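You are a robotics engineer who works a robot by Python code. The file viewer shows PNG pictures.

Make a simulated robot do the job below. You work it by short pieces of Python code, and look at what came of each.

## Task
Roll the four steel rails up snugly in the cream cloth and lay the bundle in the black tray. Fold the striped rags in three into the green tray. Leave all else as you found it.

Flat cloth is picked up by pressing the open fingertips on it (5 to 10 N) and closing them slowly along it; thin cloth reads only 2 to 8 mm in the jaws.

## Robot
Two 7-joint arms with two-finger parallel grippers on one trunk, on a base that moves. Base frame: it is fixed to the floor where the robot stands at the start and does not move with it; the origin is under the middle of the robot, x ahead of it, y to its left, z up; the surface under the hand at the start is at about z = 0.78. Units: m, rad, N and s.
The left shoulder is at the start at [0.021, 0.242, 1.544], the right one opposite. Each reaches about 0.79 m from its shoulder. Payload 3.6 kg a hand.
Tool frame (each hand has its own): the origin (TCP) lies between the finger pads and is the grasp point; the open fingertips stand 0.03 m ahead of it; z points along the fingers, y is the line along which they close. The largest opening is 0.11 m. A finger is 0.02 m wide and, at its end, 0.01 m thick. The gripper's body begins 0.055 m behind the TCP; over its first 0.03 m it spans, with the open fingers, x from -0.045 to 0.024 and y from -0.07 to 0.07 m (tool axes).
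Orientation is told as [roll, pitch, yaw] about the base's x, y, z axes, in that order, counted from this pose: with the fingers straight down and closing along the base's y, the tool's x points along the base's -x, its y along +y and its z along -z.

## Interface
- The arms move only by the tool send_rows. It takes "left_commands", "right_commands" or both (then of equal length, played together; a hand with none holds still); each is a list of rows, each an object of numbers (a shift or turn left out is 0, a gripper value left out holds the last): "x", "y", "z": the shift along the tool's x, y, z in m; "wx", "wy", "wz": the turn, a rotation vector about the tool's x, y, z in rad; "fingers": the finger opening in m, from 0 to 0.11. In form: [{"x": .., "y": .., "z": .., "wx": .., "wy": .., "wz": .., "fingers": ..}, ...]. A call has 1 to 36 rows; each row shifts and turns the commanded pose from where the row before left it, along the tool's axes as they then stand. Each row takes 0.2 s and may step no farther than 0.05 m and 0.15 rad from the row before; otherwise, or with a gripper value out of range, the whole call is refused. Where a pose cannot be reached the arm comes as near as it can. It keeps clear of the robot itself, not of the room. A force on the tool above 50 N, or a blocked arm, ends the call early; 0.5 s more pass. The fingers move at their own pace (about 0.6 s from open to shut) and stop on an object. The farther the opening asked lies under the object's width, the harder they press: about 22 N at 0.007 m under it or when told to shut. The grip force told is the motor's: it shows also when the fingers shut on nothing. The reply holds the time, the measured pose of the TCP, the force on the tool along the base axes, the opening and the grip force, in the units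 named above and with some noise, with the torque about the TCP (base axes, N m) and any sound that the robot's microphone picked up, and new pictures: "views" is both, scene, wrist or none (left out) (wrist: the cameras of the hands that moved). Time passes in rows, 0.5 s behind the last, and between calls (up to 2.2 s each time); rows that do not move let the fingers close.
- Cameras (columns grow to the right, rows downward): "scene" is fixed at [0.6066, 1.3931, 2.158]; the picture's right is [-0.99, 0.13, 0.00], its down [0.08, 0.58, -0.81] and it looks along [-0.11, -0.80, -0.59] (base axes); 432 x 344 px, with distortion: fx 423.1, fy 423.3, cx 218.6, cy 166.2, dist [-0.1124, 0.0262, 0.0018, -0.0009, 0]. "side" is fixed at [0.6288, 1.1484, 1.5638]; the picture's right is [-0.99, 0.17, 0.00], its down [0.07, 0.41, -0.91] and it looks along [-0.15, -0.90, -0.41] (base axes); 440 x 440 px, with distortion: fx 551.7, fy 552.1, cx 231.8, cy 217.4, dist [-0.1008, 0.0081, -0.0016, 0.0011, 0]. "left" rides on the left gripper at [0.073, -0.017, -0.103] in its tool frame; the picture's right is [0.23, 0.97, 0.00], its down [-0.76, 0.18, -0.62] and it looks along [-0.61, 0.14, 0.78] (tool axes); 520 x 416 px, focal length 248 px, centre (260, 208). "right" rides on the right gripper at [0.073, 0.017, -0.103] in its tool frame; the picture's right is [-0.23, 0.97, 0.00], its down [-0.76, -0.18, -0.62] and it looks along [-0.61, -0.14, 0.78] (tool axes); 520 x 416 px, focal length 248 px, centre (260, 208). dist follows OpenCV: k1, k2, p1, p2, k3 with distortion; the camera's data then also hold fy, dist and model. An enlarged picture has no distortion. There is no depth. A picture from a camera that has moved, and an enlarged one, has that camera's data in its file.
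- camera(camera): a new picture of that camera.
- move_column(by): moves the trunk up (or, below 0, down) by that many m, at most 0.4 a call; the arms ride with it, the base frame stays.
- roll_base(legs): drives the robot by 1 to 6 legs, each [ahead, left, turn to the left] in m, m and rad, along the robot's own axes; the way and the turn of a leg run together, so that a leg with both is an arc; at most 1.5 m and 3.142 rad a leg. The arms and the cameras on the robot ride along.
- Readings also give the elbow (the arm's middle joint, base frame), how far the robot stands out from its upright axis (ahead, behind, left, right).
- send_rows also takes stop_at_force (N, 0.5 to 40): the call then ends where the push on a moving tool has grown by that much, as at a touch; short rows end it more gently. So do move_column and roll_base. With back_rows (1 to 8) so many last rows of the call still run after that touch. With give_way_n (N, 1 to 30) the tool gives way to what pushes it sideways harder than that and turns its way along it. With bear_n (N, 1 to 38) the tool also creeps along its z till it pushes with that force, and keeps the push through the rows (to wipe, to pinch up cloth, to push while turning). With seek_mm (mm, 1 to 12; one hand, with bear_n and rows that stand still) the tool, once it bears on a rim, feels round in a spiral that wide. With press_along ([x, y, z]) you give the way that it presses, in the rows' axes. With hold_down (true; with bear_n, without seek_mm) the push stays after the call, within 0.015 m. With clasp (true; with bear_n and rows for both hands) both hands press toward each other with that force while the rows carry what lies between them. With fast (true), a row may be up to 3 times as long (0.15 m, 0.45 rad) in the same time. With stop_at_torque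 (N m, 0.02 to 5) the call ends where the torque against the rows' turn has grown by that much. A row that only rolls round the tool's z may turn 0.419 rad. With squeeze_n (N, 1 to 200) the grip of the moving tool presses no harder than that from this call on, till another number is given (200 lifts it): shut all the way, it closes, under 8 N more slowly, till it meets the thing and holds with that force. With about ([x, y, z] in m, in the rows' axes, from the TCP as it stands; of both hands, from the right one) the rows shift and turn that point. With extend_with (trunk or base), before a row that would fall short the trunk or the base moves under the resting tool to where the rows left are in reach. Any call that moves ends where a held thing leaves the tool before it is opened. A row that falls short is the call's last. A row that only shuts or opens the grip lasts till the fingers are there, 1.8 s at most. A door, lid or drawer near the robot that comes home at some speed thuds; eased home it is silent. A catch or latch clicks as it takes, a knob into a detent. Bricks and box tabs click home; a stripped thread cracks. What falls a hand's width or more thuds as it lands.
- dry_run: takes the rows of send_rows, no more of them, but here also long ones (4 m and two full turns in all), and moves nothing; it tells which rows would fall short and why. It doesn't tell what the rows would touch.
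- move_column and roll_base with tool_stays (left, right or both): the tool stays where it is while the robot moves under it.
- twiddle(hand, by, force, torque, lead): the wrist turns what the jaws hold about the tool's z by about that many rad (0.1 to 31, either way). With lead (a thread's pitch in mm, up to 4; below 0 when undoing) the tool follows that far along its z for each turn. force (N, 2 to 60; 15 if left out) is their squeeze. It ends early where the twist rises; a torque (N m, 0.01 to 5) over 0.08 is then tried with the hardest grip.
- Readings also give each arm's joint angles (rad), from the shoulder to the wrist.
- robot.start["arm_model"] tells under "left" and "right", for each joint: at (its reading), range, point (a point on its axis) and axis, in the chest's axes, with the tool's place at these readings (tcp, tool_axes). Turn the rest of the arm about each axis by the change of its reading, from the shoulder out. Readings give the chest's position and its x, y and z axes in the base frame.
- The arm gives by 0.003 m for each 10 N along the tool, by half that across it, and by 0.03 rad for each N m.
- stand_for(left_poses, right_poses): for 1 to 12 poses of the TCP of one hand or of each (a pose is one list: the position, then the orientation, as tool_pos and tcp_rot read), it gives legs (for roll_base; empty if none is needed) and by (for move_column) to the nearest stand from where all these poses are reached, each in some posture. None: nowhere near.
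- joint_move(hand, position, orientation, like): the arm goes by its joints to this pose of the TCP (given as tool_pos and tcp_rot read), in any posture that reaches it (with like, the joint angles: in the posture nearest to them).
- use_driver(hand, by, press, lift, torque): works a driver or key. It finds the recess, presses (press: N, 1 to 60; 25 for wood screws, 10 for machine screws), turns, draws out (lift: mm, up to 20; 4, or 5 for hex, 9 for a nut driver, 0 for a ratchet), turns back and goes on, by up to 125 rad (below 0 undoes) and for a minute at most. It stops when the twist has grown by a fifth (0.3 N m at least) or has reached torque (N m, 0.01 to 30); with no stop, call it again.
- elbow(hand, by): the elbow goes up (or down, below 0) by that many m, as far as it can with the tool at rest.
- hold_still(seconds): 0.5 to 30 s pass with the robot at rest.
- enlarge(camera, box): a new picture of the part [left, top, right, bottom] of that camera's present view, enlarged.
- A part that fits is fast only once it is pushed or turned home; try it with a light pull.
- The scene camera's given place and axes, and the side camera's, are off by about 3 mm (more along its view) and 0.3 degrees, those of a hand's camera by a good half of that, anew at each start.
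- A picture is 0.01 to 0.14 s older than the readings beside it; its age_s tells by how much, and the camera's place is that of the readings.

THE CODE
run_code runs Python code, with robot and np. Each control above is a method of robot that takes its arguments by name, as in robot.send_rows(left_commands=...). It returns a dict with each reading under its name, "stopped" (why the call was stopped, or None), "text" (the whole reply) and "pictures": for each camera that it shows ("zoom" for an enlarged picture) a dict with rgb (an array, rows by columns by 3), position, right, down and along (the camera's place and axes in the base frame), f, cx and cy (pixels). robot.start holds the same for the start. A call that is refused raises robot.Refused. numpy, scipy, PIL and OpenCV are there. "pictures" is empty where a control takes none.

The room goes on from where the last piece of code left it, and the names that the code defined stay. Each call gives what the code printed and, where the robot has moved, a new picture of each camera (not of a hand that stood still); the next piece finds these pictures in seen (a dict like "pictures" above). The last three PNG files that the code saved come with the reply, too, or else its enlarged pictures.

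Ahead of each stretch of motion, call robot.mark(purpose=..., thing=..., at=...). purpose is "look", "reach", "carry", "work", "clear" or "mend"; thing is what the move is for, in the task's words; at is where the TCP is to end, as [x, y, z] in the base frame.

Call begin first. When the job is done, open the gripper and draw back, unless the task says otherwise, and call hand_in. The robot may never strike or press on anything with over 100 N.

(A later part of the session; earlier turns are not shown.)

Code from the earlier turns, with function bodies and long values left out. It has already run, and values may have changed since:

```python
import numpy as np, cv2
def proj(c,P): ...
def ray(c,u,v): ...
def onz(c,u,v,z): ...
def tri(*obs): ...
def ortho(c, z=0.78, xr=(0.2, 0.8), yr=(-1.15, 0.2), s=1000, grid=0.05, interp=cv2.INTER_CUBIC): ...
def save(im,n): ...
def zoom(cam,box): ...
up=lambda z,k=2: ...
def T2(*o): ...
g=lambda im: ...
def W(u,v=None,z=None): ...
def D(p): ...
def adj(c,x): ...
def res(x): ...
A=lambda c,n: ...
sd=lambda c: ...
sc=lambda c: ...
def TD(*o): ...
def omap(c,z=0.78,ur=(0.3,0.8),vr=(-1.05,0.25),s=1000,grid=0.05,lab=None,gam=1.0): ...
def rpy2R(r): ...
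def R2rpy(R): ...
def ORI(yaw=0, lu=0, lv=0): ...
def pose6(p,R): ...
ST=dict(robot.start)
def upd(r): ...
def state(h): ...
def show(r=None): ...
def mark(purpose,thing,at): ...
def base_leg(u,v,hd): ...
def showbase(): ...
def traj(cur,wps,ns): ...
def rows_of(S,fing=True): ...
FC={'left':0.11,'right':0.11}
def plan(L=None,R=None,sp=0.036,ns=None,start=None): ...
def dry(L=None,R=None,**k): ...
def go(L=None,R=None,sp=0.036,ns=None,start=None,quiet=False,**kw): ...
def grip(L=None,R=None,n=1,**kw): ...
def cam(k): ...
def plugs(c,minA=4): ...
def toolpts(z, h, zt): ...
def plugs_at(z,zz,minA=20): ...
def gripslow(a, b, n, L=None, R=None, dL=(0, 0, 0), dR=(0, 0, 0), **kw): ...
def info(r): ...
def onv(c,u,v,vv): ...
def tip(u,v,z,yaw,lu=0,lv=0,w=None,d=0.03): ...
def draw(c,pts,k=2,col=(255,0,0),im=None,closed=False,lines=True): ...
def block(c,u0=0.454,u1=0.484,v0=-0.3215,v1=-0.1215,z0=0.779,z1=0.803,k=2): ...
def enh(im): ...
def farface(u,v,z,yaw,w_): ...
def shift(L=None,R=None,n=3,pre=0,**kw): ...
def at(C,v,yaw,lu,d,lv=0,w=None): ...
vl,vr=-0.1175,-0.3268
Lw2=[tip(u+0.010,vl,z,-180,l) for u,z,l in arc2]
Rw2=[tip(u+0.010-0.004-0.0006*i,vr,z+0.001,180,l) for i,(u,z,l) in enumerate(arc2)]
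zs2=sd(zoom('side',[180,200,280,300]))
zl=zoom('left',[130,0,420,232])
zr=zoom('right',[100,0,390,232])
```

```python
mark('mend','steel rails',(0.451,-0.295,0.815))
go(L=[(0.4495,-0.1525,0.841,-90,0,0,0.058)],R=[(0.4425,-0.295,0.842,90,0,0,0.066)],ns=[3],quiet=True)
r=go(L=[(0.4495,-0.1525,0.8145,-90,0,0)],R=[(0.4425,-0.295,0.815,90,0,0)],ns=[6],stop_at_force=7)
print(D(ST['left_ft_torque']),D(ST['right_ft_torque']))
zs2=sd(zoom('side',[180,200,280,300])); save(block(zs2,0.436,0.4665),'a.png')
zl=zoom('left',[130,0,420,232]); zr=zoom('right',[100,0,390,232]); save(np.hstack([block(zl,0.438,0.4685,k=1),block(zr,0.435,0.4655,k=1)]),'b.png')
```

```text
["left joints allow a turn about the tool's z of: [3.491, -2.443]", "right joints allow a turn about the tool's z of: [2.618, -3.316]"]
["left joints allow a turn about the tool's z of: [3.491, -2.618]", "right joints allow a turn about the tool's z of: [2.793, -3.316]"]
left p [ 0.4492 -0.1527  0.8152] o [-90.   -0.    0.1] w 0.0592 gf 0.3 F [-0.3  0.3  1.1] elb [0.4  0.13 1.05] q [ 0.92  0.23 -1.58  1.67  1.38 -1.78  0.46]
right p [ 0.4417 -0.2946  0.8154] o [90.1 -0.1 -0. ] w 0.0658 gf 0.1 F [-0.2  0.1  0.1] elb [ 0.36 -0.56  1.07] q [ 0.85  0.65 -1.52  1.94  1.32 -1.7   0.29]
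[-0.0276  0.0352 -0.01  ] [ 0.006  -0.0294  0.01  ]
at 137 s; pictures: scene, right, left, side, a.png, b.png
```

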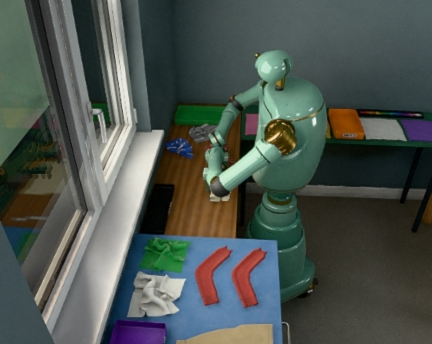

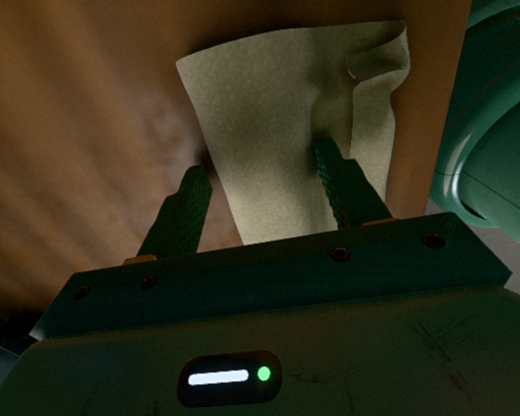

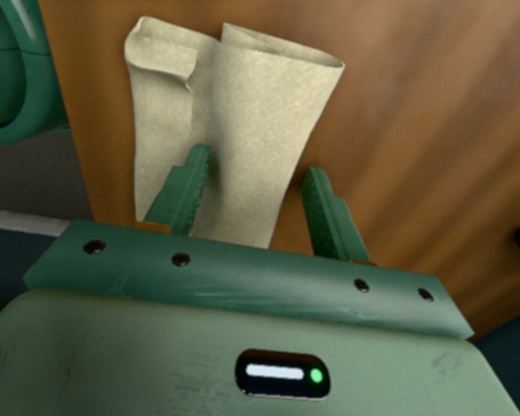

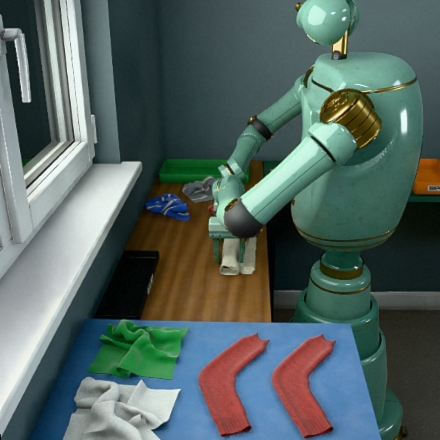

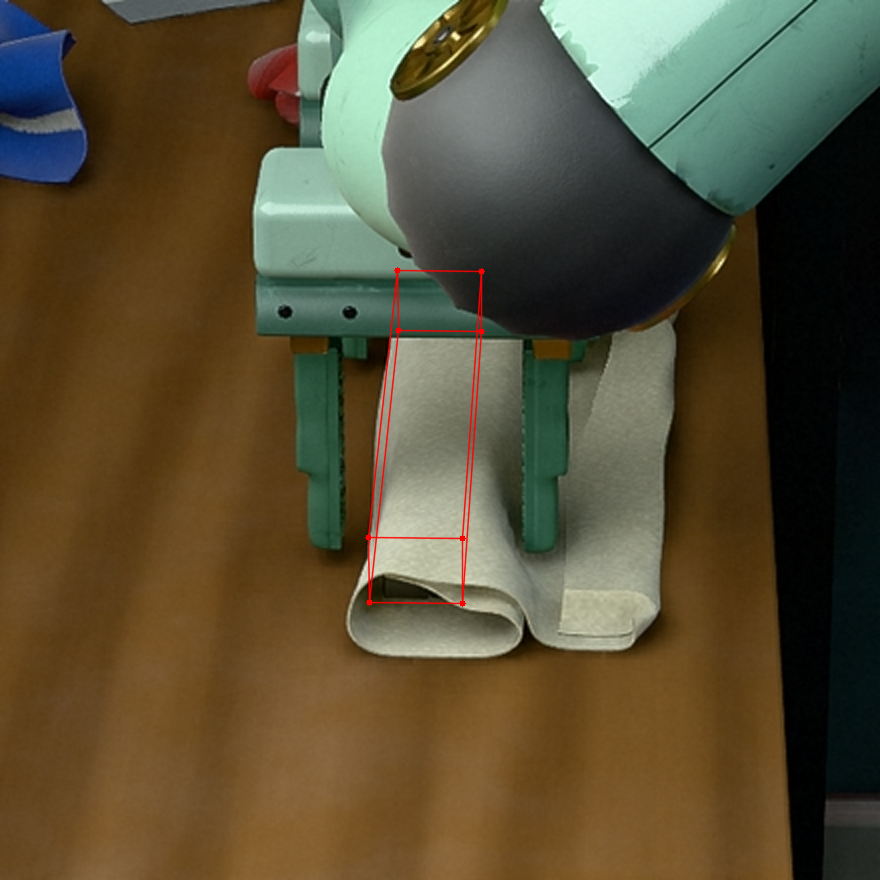

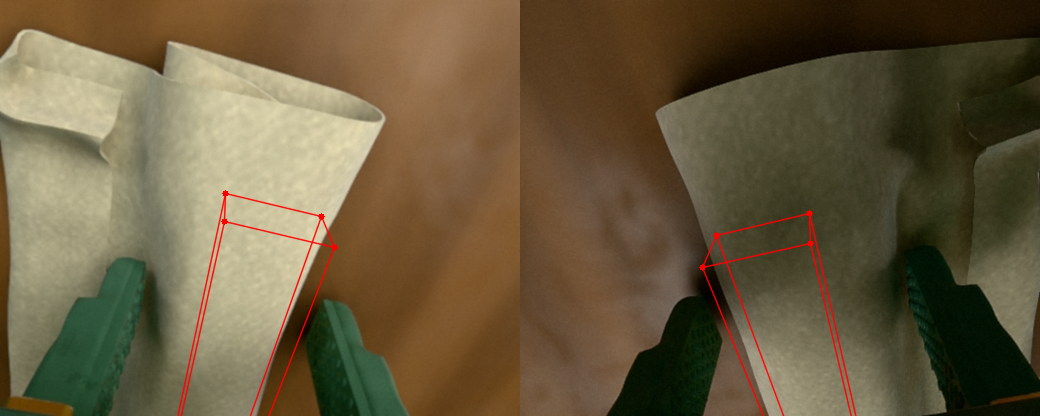

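```python
def close2(tl,tr,wl,wr,n=8,**kw):
    sl,sr=state('left'),state('right'); out={}
    for h,s,t,wf in(('left',sl,tl,wl),('right',sr,tr,wr)):
        if t is None: continue
        dd=rpy2R(ST[h+'_tcp_rot']).T@W(np.array(t,float)-s[:3])/n
        out[h+'_commands']=[dict(x=float(dd[0]),y=float(dd[1]),z=float(dd[2]),fingers=float(w_)) for w_ in np.linspace(s[6],wf,n+1)[1:]]
        FC[h]=wf
    r=upd(robot.send_rows(**out,**kw)); info(r); show(r); return r
close2((0.4535,-0.1527,0.8155),(0.450,-0.2946,0.8158),0.026,0.026,n=9)
zs2=sd(zoom('side',[180,200,280,300])); save(block(zs2,0.436,0.4665),'a.png')
zl=zoom('left',[130,0,420,232]); zr=zoom('right',[100,0,390,232]); save(np.hstack([block(zl,0.438,0.4685,k=1),block(zr,0.435,0.4655,k=1)]),'b.png')
```

```text
left p [ 0.4536 -0.1525  0.815 ] o [-90.1  -0.2   0. ] w 0.0331 gf 21.4 F [-1.6 -0.3  0.9] elb [0.4  0.13 1.05] q [ 0.92  0.23 -1.57  1.65  1.39 -1.77  0.44]
right p [ 0.4499 -0.2948  0.8158] o [90.2 -0.3 -0.2] w 0.0331 gf 21.6 F [-0.6  0.2  1.2] elb [ 0.36 -0.56  1.07] q [ 0.86  0.64 -1.51  1.92  1.34 -1.7   0.26]
at 142 s; pictures: scene, right, left, side, a.png, b.png
```

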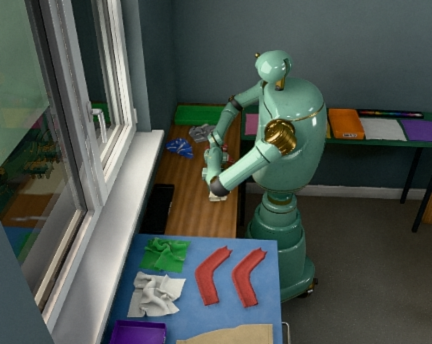

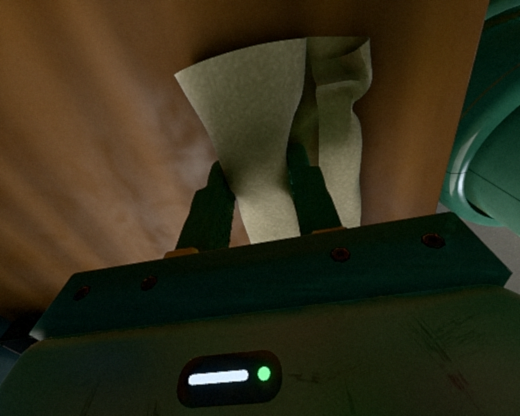

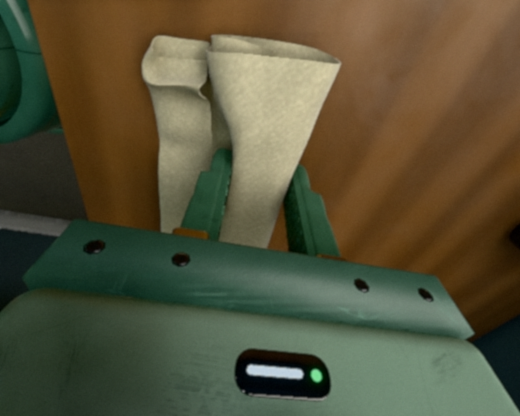

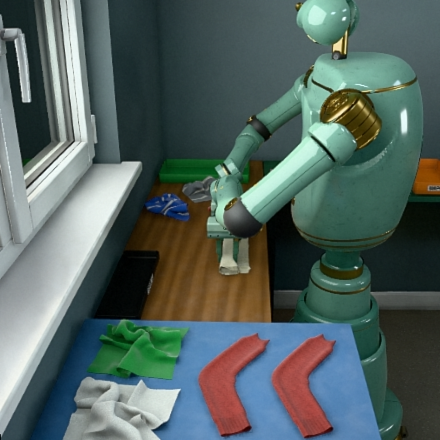

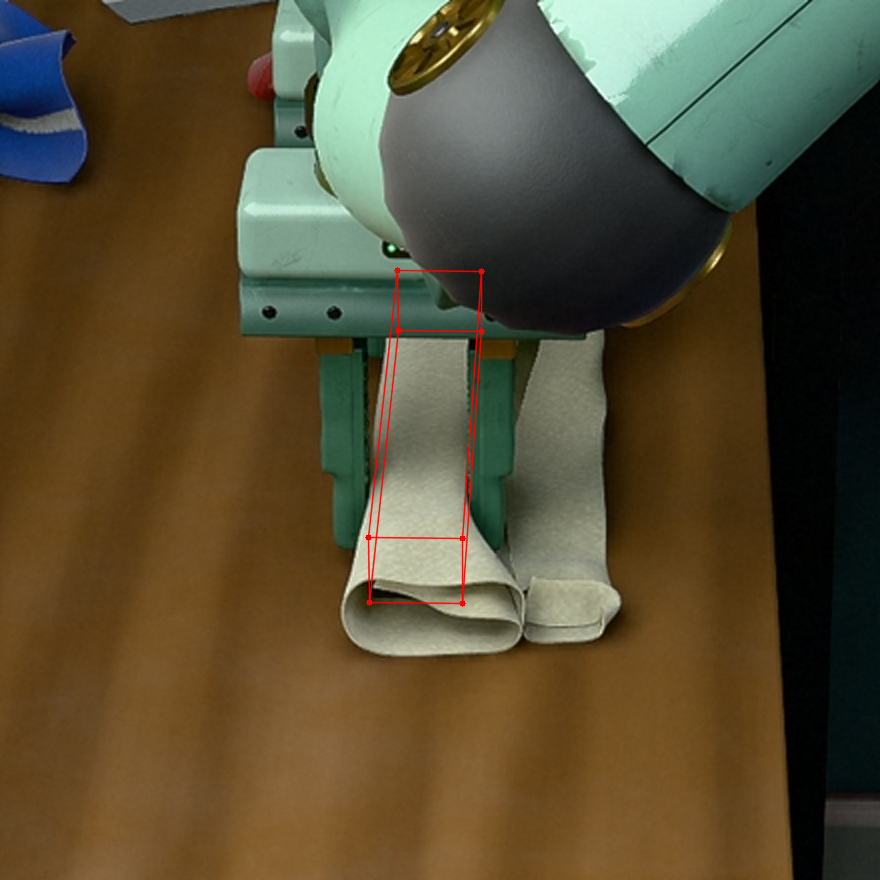

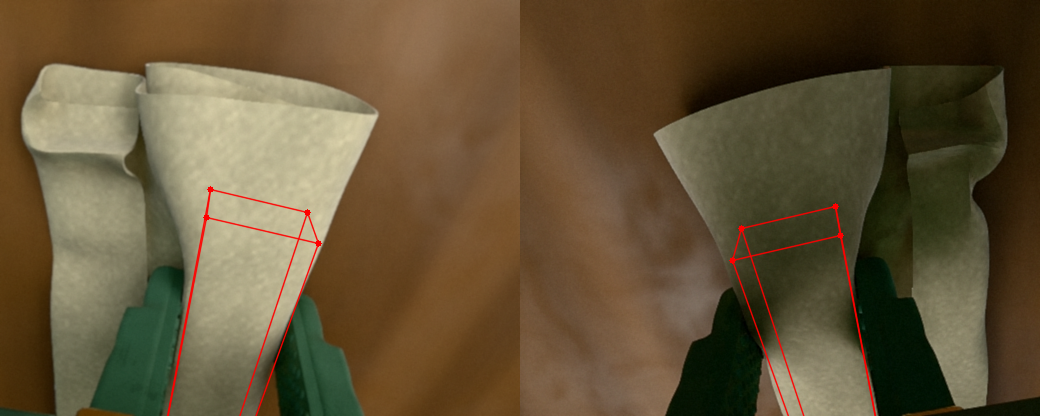

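```python
def onu(c,u,v,uu):
    d=D(ray(c,u,v)); o=D(c['position']); return o+d*(uu-o[0])/d[0]
zr=zoom('right',[190,130,350,258]); zl=zoom('left',[170,130,330,258])
def ladder(c,h):
    im=g(up(c)); s=state(h)
    for sg in(-1,1):
        for z in(0.7855,0.803,0.81,0.82):
            draw(c,[(s[0]+sg*s[6]/2,s[1]-0.01,z),(s[0]+sg*s[6]/2,s[1]+0.01,z)],im=im,col=(255,0,0) if z==0.803 else (0,0,255))
    return im
save(ladder(zr,'right'),'a.png'); save(ladder(zl,'left'),'b.png')
zs2=sd(zoom('side',[205,235,265,295])); save(block(zs2,0.435,0.4655),'c.png')
```

```text
at 146 s; pictures: a.png, b.png, c.png
```

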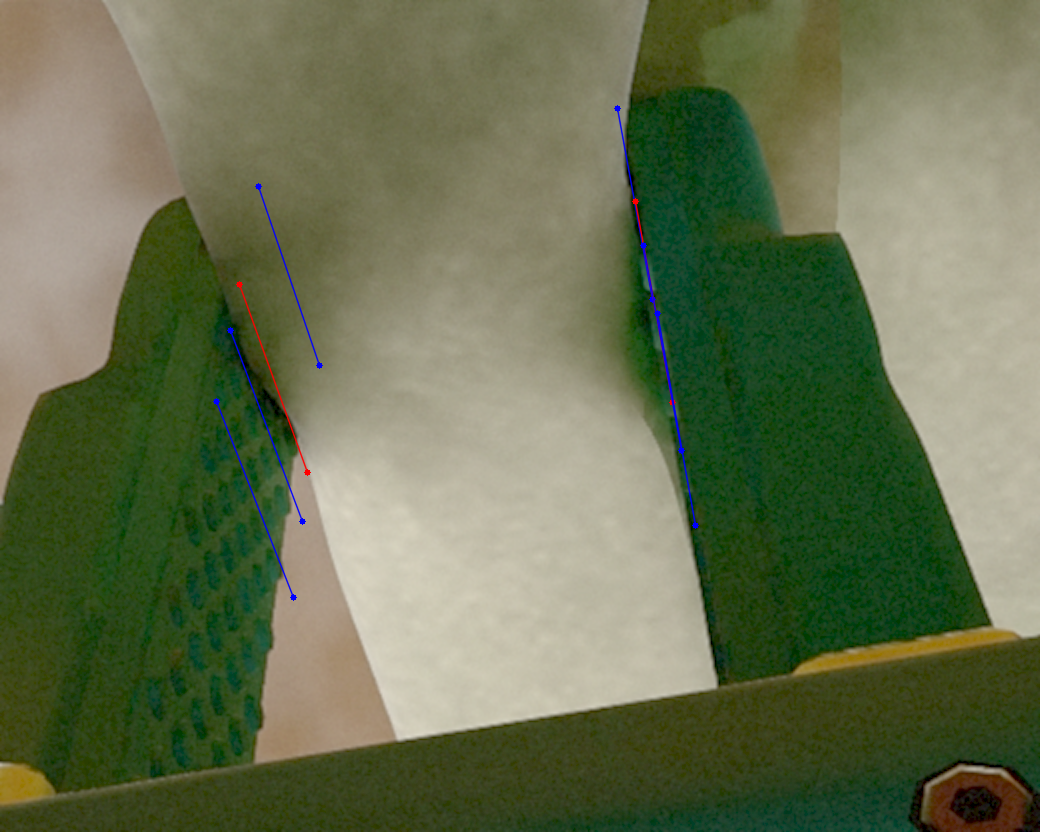

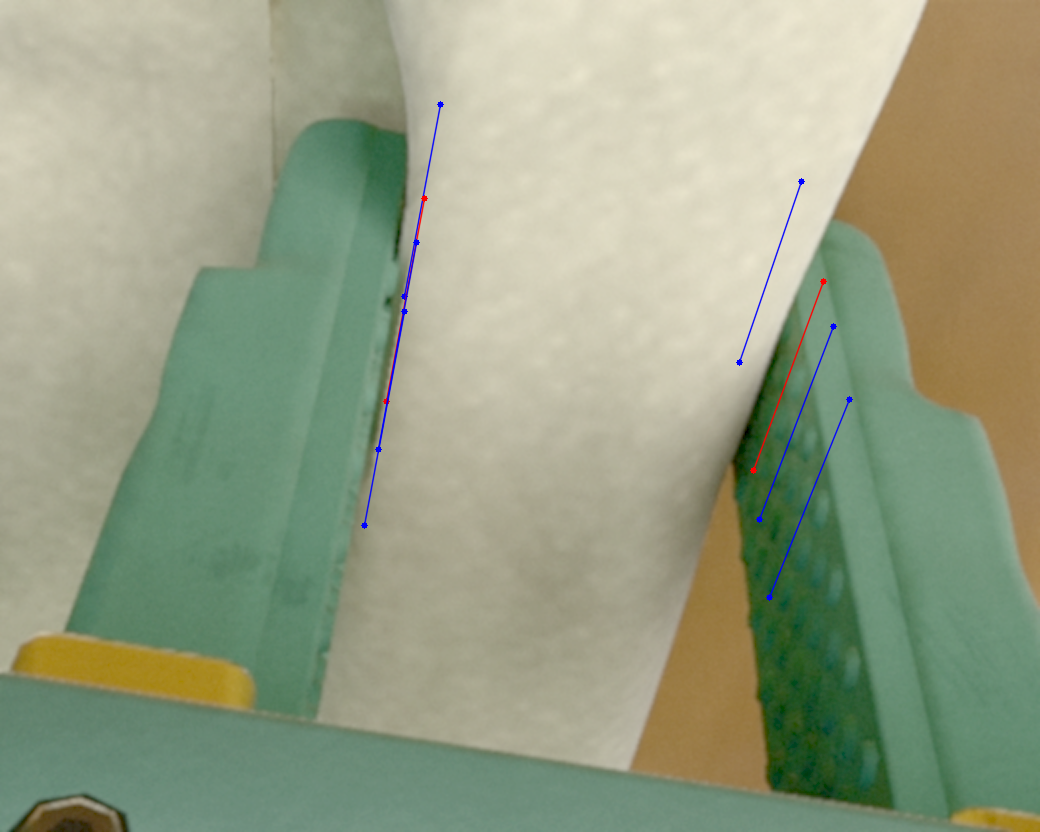

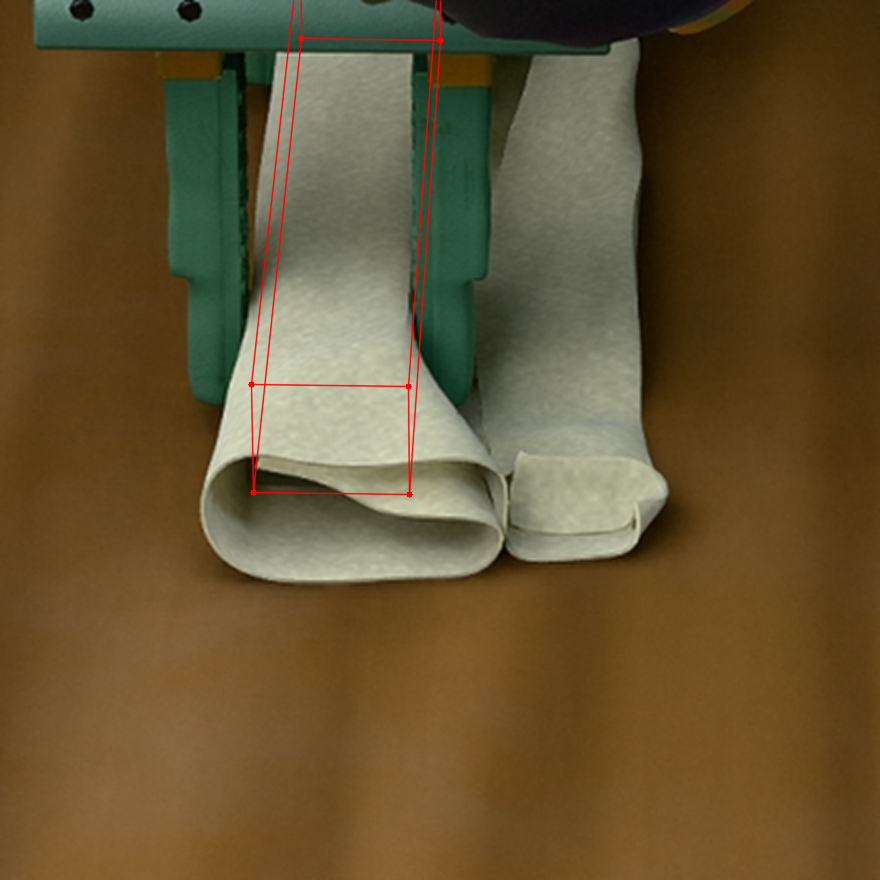

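```python
mark('work','cream cloth',(0.455,-0.295,0.83))
sl,sr=state('left'),state('right')
r=go(L=[(sl[0]+0.003,sl[1],sl[2]+0.013,-90,0,0)],R=[(sr[0]+0.003,sr[1],sr[2]+0.013,90,0,0)],ns=[4])
zs2=sd(zoom('side',[195,225,275,305])); save(up(zs2),'a.png')
```

```text
["left joints allow a turn about the tool's z of: [3.491, -2.618]", "right joints allow a turn about the tool's z of: [2.793, -3.316]"]
left p [ 0.4568 -0.1524  0.8278] o [-89.9   0.2   0. ] w 0.0328 gf 20.4 F [-0.9 -1.3 -5.8] elb [0.41 0.13 1.06] q [ 0.94  0.24 -1.57  1.69  1.42 -1.8   0.47]
right p [ 0.4532 -0.2943  0.8278] o [90.   0.1 -0.1] w 0.0331 gf 21.8 F [ 1.1  1.3 -4.7] elb [ 0.36 -0.56  1.08] q [ 0.88  0.65 -1.5   1.95  1.37 -1.72  0.29]
at 148 s; pictures: scene, right, left, side, a.png
```

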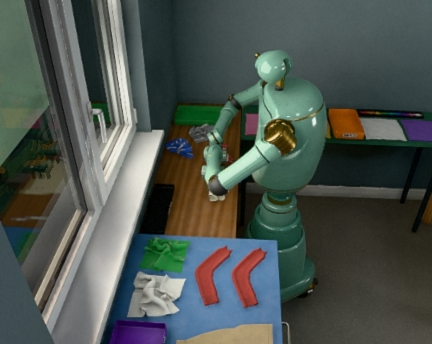

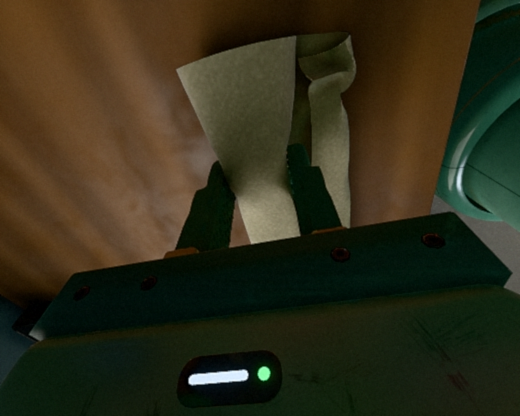

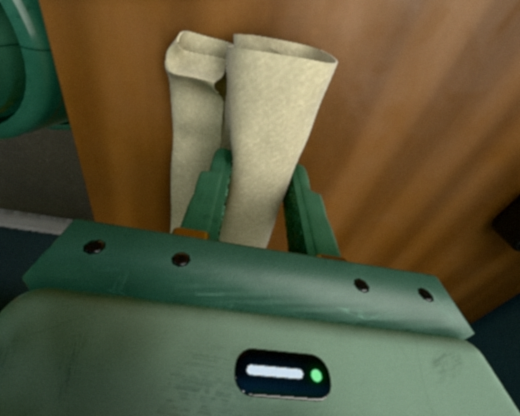

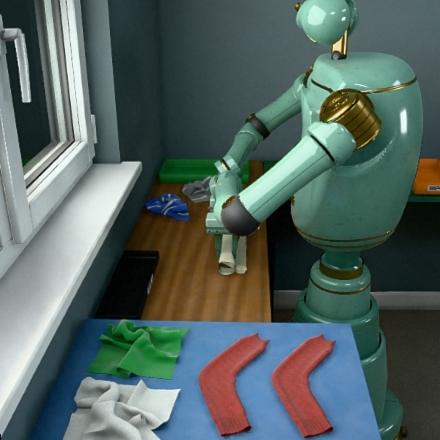

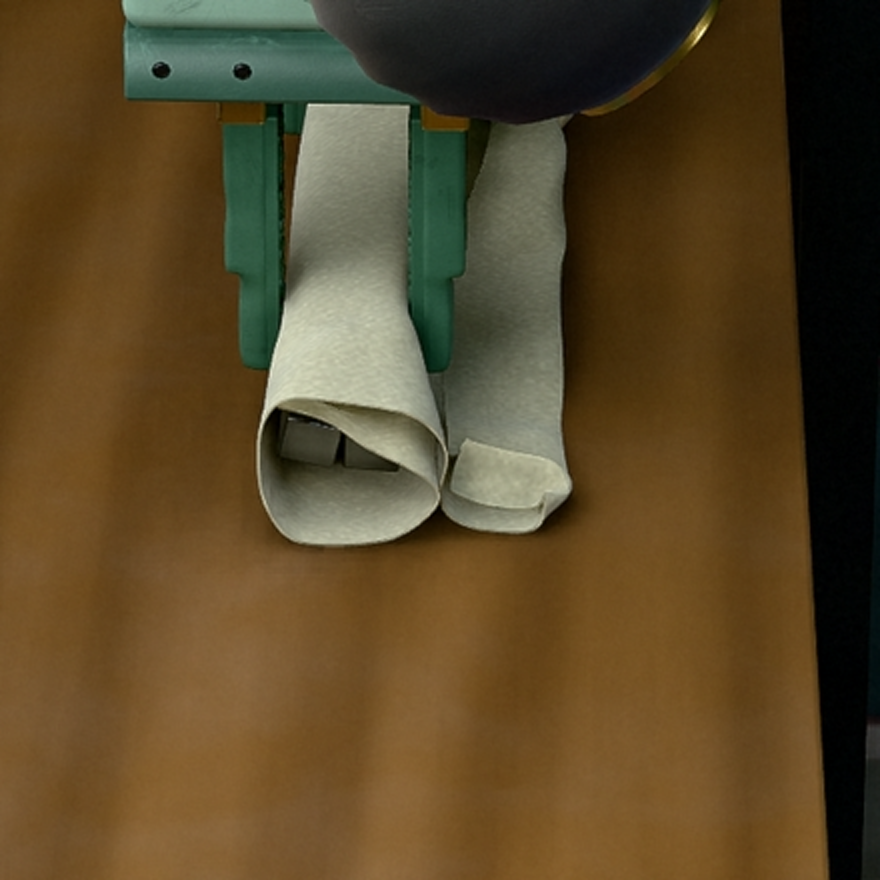

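```python
mark('work','cream cloth',(0.61,-0.2945,0.895))
sl,sr=state('left'),state('right')
def both(pts,sl,sr,lu=None):
    L=[(sl[0]+p[0],sl[1]+p[1],sl[2]+p[2],-90,(p[3] if len(p)>3 else 0),0) for p in pts]
    R=[(sr[0]+p[0],sr[1]+p[1],sr[2]+p[2],90,(p[3] if len(p)>3 else 0),0) for p in pts]
    return dict(L=L,R=R)
pts=[(0.05,0,0.04),(0.125,0,0.07),(0.155,0,0.074)]
dry(**both(pts,sl,sr),ns=[4,4,3])
r=go(**both(pts,sl,sr),ns=[4,4,3])
zs2=sd(zoom('side',[130,190,230,290])); save(up(zs2),'a.png')
zl=zoom('left',[130,0,420,232]); zr=zoom('right',[100,0,390,232]); save(np.hstack([zl['rgb'],g(zr['rgb'])]),'b.png')
```

```text
11 rows: every row is in reach
["left joints allow a turn about the tool's z of: [2.967, -2.967]", "right joints allow a turn about the tool's z of: [2.967, -2.967]"]
left p [ 0.6117 -0.1519  0.9012] o [-90.1  -0.1   0. ] w 0.0328 gf 21.3 F [-1.7 -0.9 -4.9] elb [0.45 0.09 1.12] q [ 1.17  0.1  -1.38  1.21  1.65 -1.84  0.08]
right p [ 0.6081 -0.2947  0.9025] o [89.9 -0.1  0.2] w 0.0331 gf 22.0 F [ 1.5  0.9 -5.7] elb [ 0.43 -0.52  1.13] q [ 1.14  0.49 -1.36  1.51  1.69 -1.81 -0.02]
at 151 s; pictures: scene, right, left, side, a.png, b.png
```

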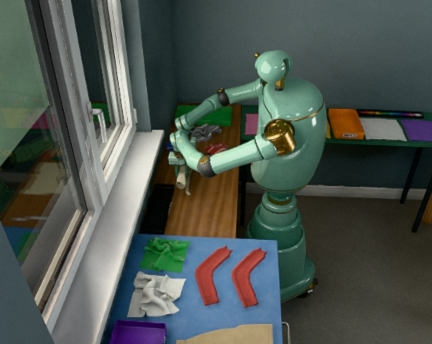

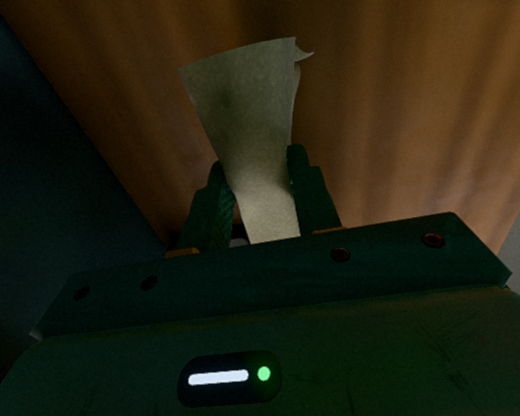

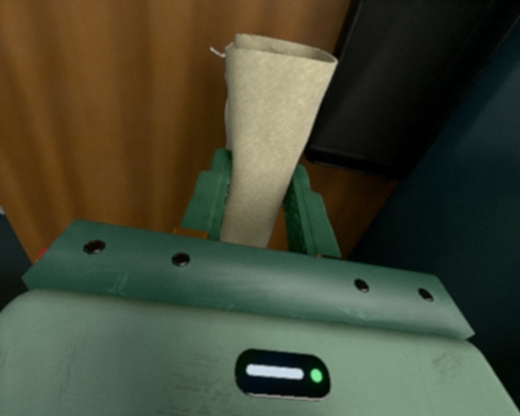

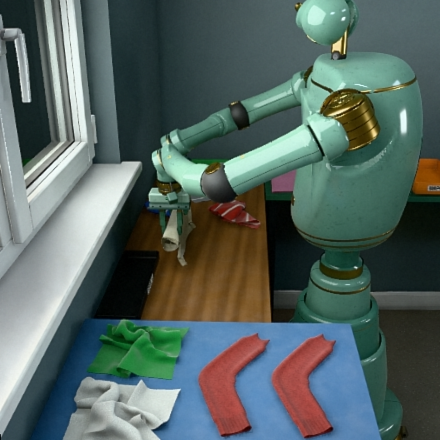

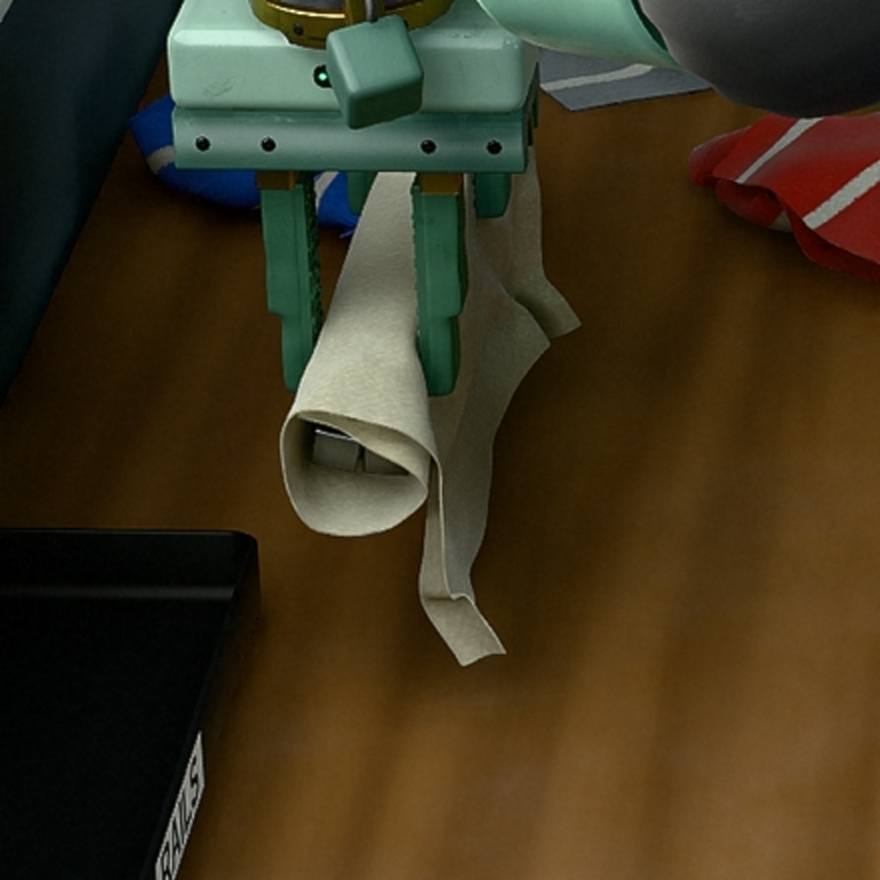

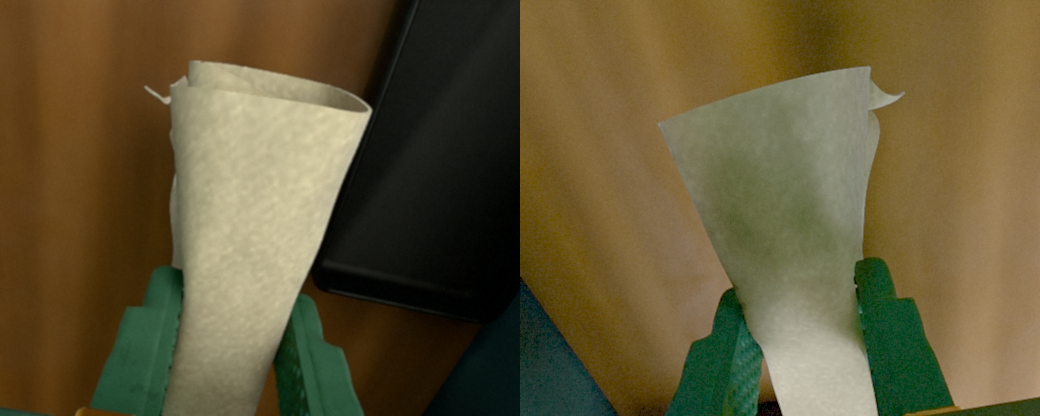

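```python
sl,sr=state('left'),state('right')
mark('work','cream cloth',(0.50,-0.2947,0.817))
pts=[(-0.008,0,-0.021),(-0.05,0,-0.039),(-0.088,0,-0.062),(-0.106,0,-0.076)]
r=go(**both(pts,sl,sr),ns=[3,4,4,3],quiet=True)
zs2=sd(zoom('side',[160,210,250,300])); save(up(zs2),'a.png')
r=go(**both([(-0.110,0,-0.0865)],sl,sr),ns=[4],stop_at_force=6)
zs2=sd(zoom('side',[160,210,250,300])); save(up(zs2),'b.png')
zl=zoom('left',[130,0,420,232]); zr=zoom('right',[100,0,390,232]); save(np.hstack([zl['rgb'],g(zr['rgb'])]),'c.png')
```

```text
["left joints allow a turn about the tool's z of: [3.316, -2.967]", "right joints allow a turn about the tool's z of: [2.793, -3.142]"]
["left joints allow a turn about the tool's z of: [3.316, -2.793]", "right joints allow a turn about the tool's z of: [2.967, -3.142]", "stopped in row 4 (left hand): the force on the tool changed by as much as was asked; the commanded pose now lies on the row's line, as far along as the tool got"]
STOPPED: stopped in row 4 (left hand): the force on the tool changed by as much as was asked; the commanded pose now lies on the row's line, as far along as the tool got
left p [ 0.5028 -0.1522  0.8196] o [-89.9   0.1   0. ] w 0.0331 gf 20.8 F [-1.7 -1.5 -5. ] elb [0.41 0.12 1.07] q [ 0.96  0.2  -1.52  1.5   1.43 -1.74  0.3 ]
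right p [ 0.4992 -0.2948  0.8214] o [90.   0.3 -0.1] w 0.0331 gf 21.6 F [ 1.7  1.2 -4.8] elb [ 0.38 -0.55  1.08] q [ 0.92  0.59 -1.46  1.78  1.4  -1.67  0.15]
at 156 s; pictures: scene, right, left, side, a.png, b.png, c.png
```

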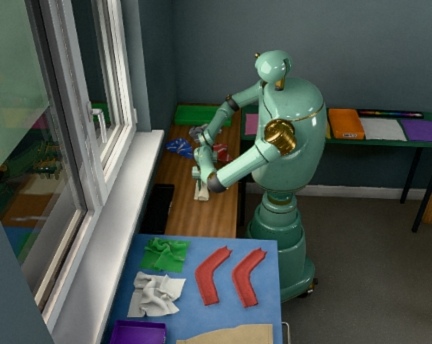

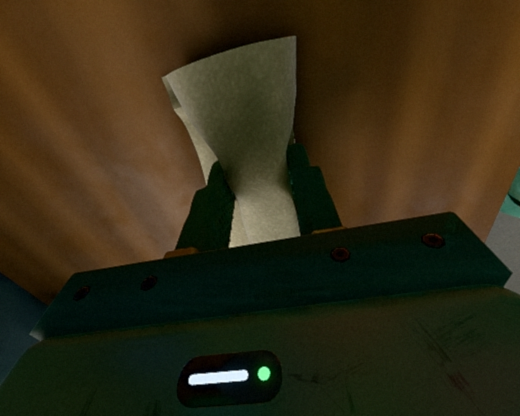

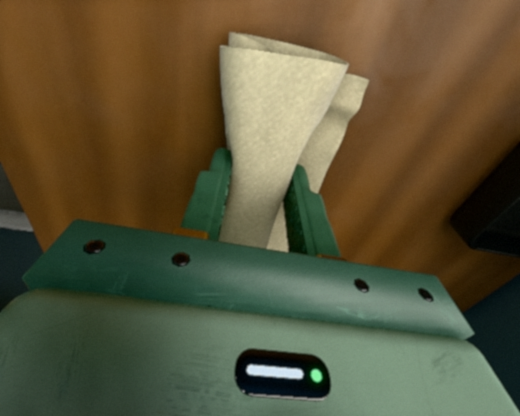

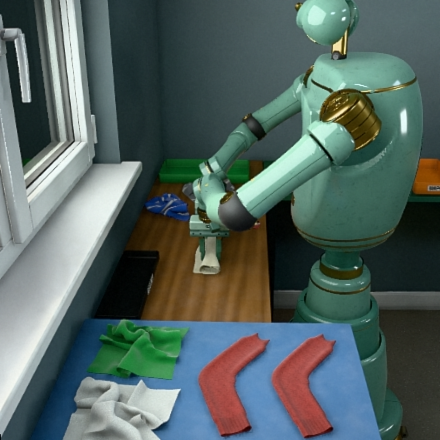

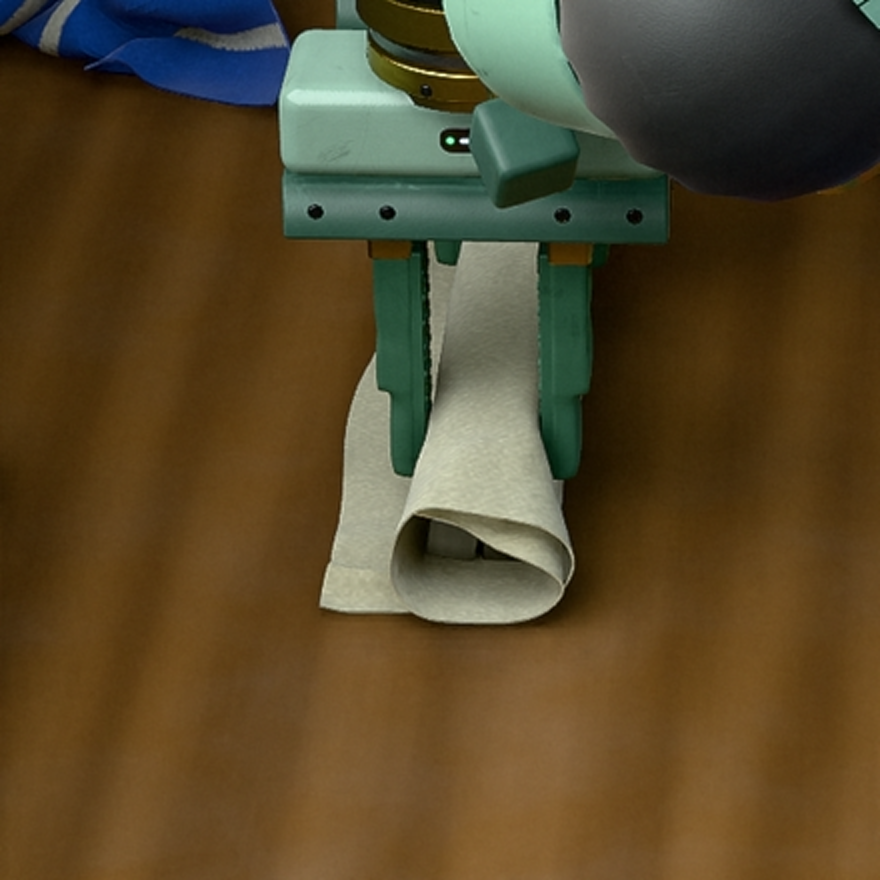

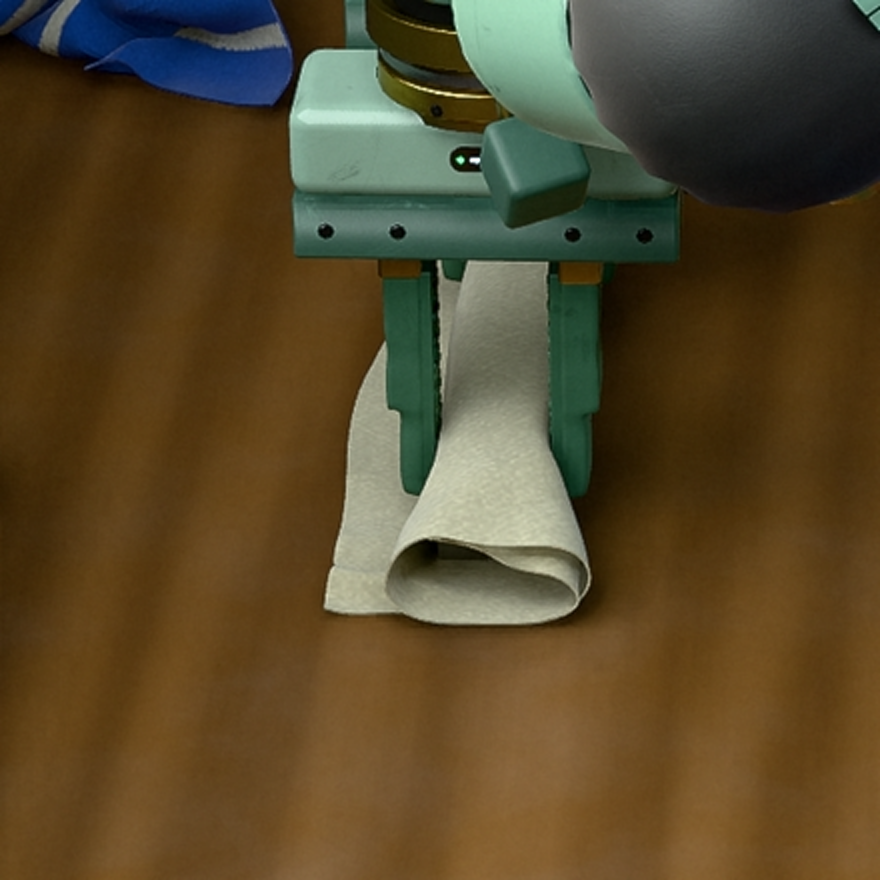

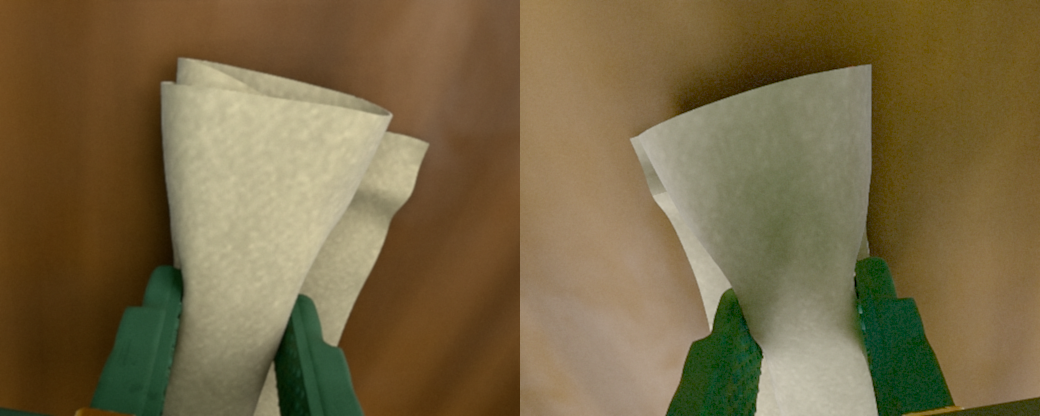

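```python
mark('work','cream cloth',(0.499,-0.2948,0.8168))
go(L=[(0.5026,-0.1522,0.8155,-90,0,0)],R=[(0.499,-0.2948,0.8165,90,0,0)],ns=[2],quiet=True); print(D(ST['left_wrist_force']),D(ST['right_wrist_force']))
mark('clear','cream cloth',(0.499,-0.295,0.86))
grip(L=0.048,R=0.048)
vc=-0.2235
def atC(u,v,z,yaw,lu,lv,d,w=None): return tip(u,v,z,yaw,lu,lv,w,d)
Lw=[(0.5026,-0.148,0.856,-90,0,0),(0.48,-0.09,0.875,-90,15,-8),atC(0.46,-0.085,0.86,-90,30,-15,0.02,0.05)]
Rw=[(0.499,-0.295,0.856,90,0,0),atC(0.4995,vc-0.02,0.845,90,0,12,0.0217),atC(0.4995,vc-0.008,0.825,90,0,15,0.0217)]
dry(L=Lw,R=Rw,ns=[3,4,3])
mark('reach','cream cloth',atC(0.4995,vc-0.008,0.7935,90,0,15,0.0217))
go(L=Lw,R=Rw,ns=[3,4,3])
zs2=sd(zoom('side',[160,210,250,300])); save(up(zs2),'a.png')
zr=zoom('right',[100,0,420,256]); save(g(block(zr,0.4843,0.5147,-0.3235,-0.1235,0.781,0.805)),'b.png')
```

```text
["left joints allow a turn about the tool's z of: [3.316, -2.793]", "right joints allow a turn about the tool's z of: [2.967, -3.142]"]
[-2.0246  0.9115  2.5   ] [ 1.4946 -0.8161  2.4   ]
grip 0.0481 0.0 0.0481 0.1 None
10 rows: every row is in reach
["left joints allow a turn about the tool's z of: [4.363, -3.84]", "right joints allow a turn about the tool's z of: [2.967, -2.967]"]
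left p [ 0.4507 -0.0797  0.8732] o [-90.   29.8 -14.9] w 0.051 gf 0.0 F [-0.  -0.3  0. ] elb [0.34 0.26 1.06] q [ 0.77  0.68 -1.58  2.23  0.61 -1.54  0.45]
right p [ 0.4993 -0.2374  0.8433] o [90.3 -0.1 15.3] w 0.0481 gf 0.0 F [ 0.2 -0.3 -0.2] elb [ 0.37 -0.54  1.07] q [ 0.87  0.57 -1.36  1.8   1.41 -1.47  0.02]
at 162 s; pictures: scene, right, left, side, a.png, b.png
```

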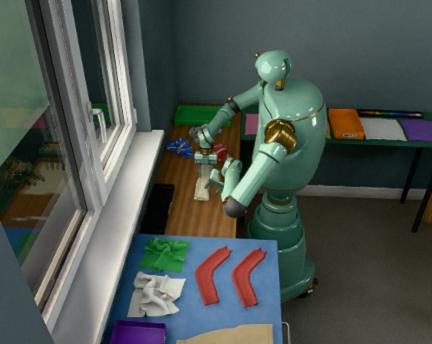

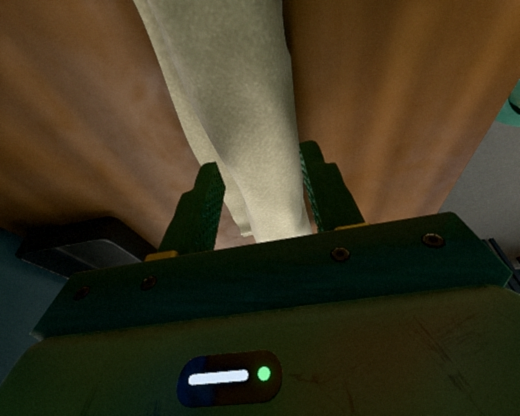

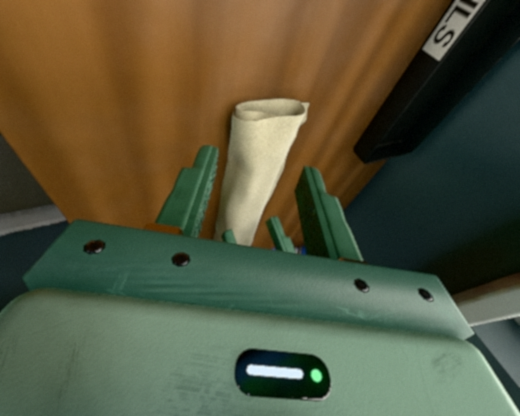

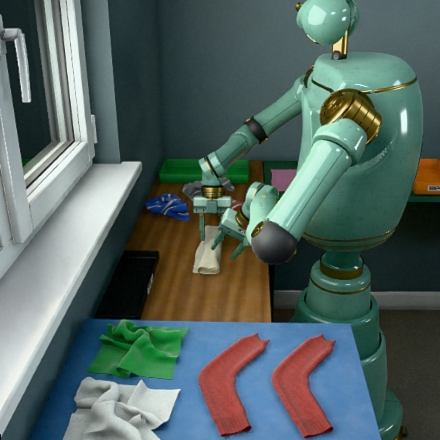

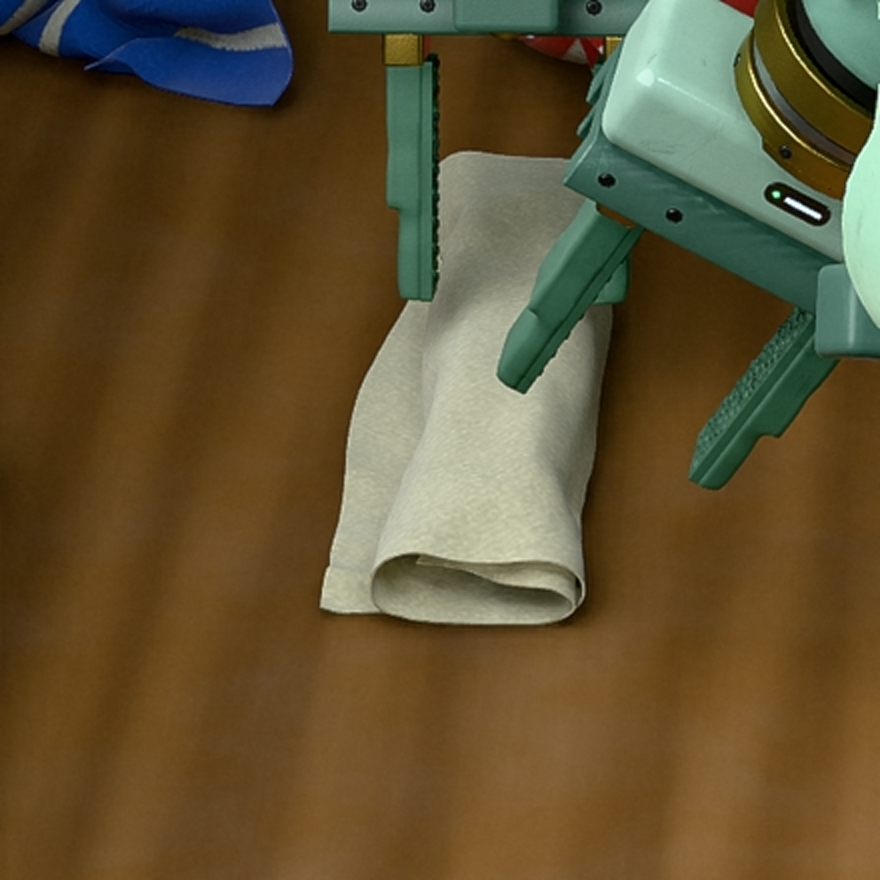

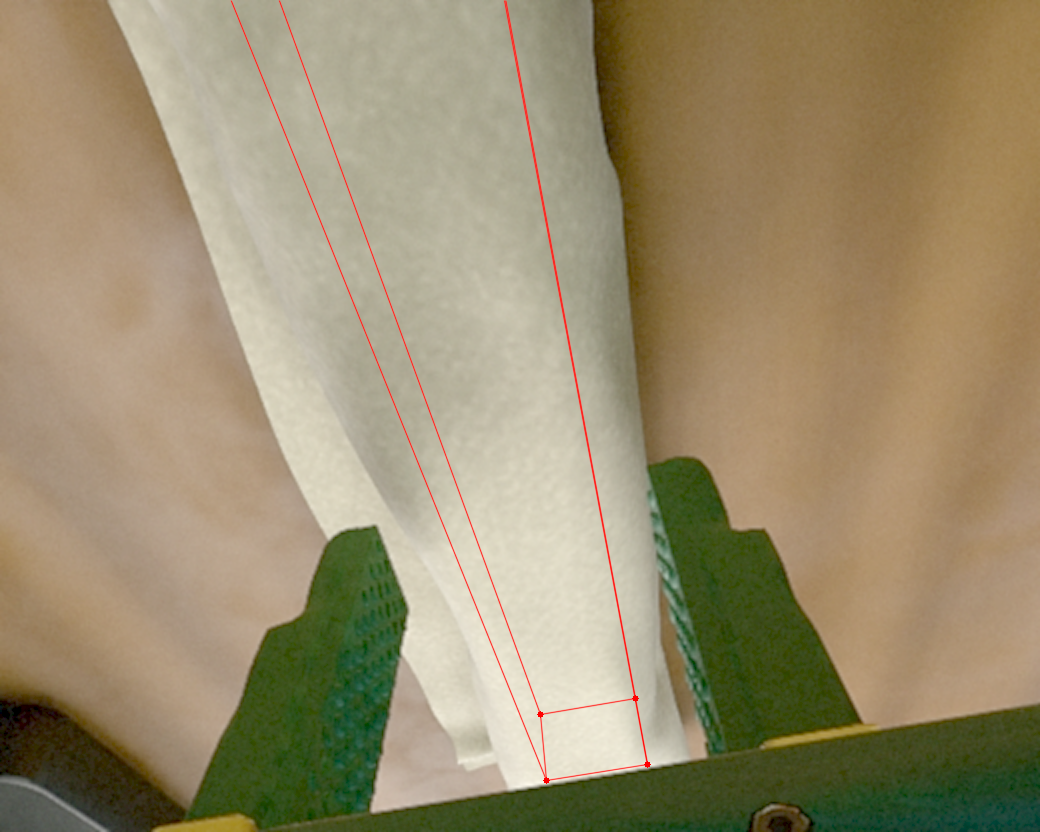

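```python
mark('reach','cream cloth',atC(0.4985,vc-0.008,0.7935,90,0,15,0.0217))
go(R=[atC(0.4985,vc-0.008,0.815,90,0,15,0.0217,0.056)],ns=[2],quiet=True)
r=go(R=[atC(0.4985,vc-0.008,0.7935,90,0,15,0.0217)],ns=[4],stop_at_force=7)
if not r['stopped']:
    s=state('right'); close2(None,(0.4993,s[1],s[2]),0,0.022,n=7)
zs2=sd(zoom('side',[160,210,250,300])); save(up(zs2),'a.png')
```

```text
["right joints allow a turn about the tool's z of: [2.967, -2.967]"]
["right joints allow a turn about the tool's z of: [3.142, -2.967]"]
left p [ 0.4511 -0.0797  0.8732] o [-90.   29.8 -14.9] w 0.051 gf 0.0 F [ 0.  -0.2 -0.1] elb [0.34 0.26 1.06] q [ 0.77  0.67 -1.58  2.22  0.61 -1.54  0.45]
right p [ 0.4983 -0.2373  0.814 ] o [90.2 -0.2 15.2] w 0.056 gf 0.0 F [ 0.  -0.1  0. ] elb [ 0.37 -0.54  1.06] q [ 0.82  0.55 -1.37  1.73  1.35 -1.4  -0.04]
left p [ 0.4511 -0.0795  0.8731] o [-90.   29.8 -14.9] w 0.051 gf 0.0 F [ 0.   0.  -0.2] elb [0.34 0.26 1.06] q [ 0.77  0.67 -1.58  2.22  0.61 -1.54  0.45]
right p [ 0.4991 -0.2372  0.8146] o [90.1  0.1 15.2] w 0.0331 gf 22.2 F [-0.1  0.6  1.5] elb [ 0.37 -0.54  1.06] q [ 0.82  0.55 -1.37  1.73  1.35 -1.4  -0.04]
at 167 s; pictures: scene, right, side, a.png
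```

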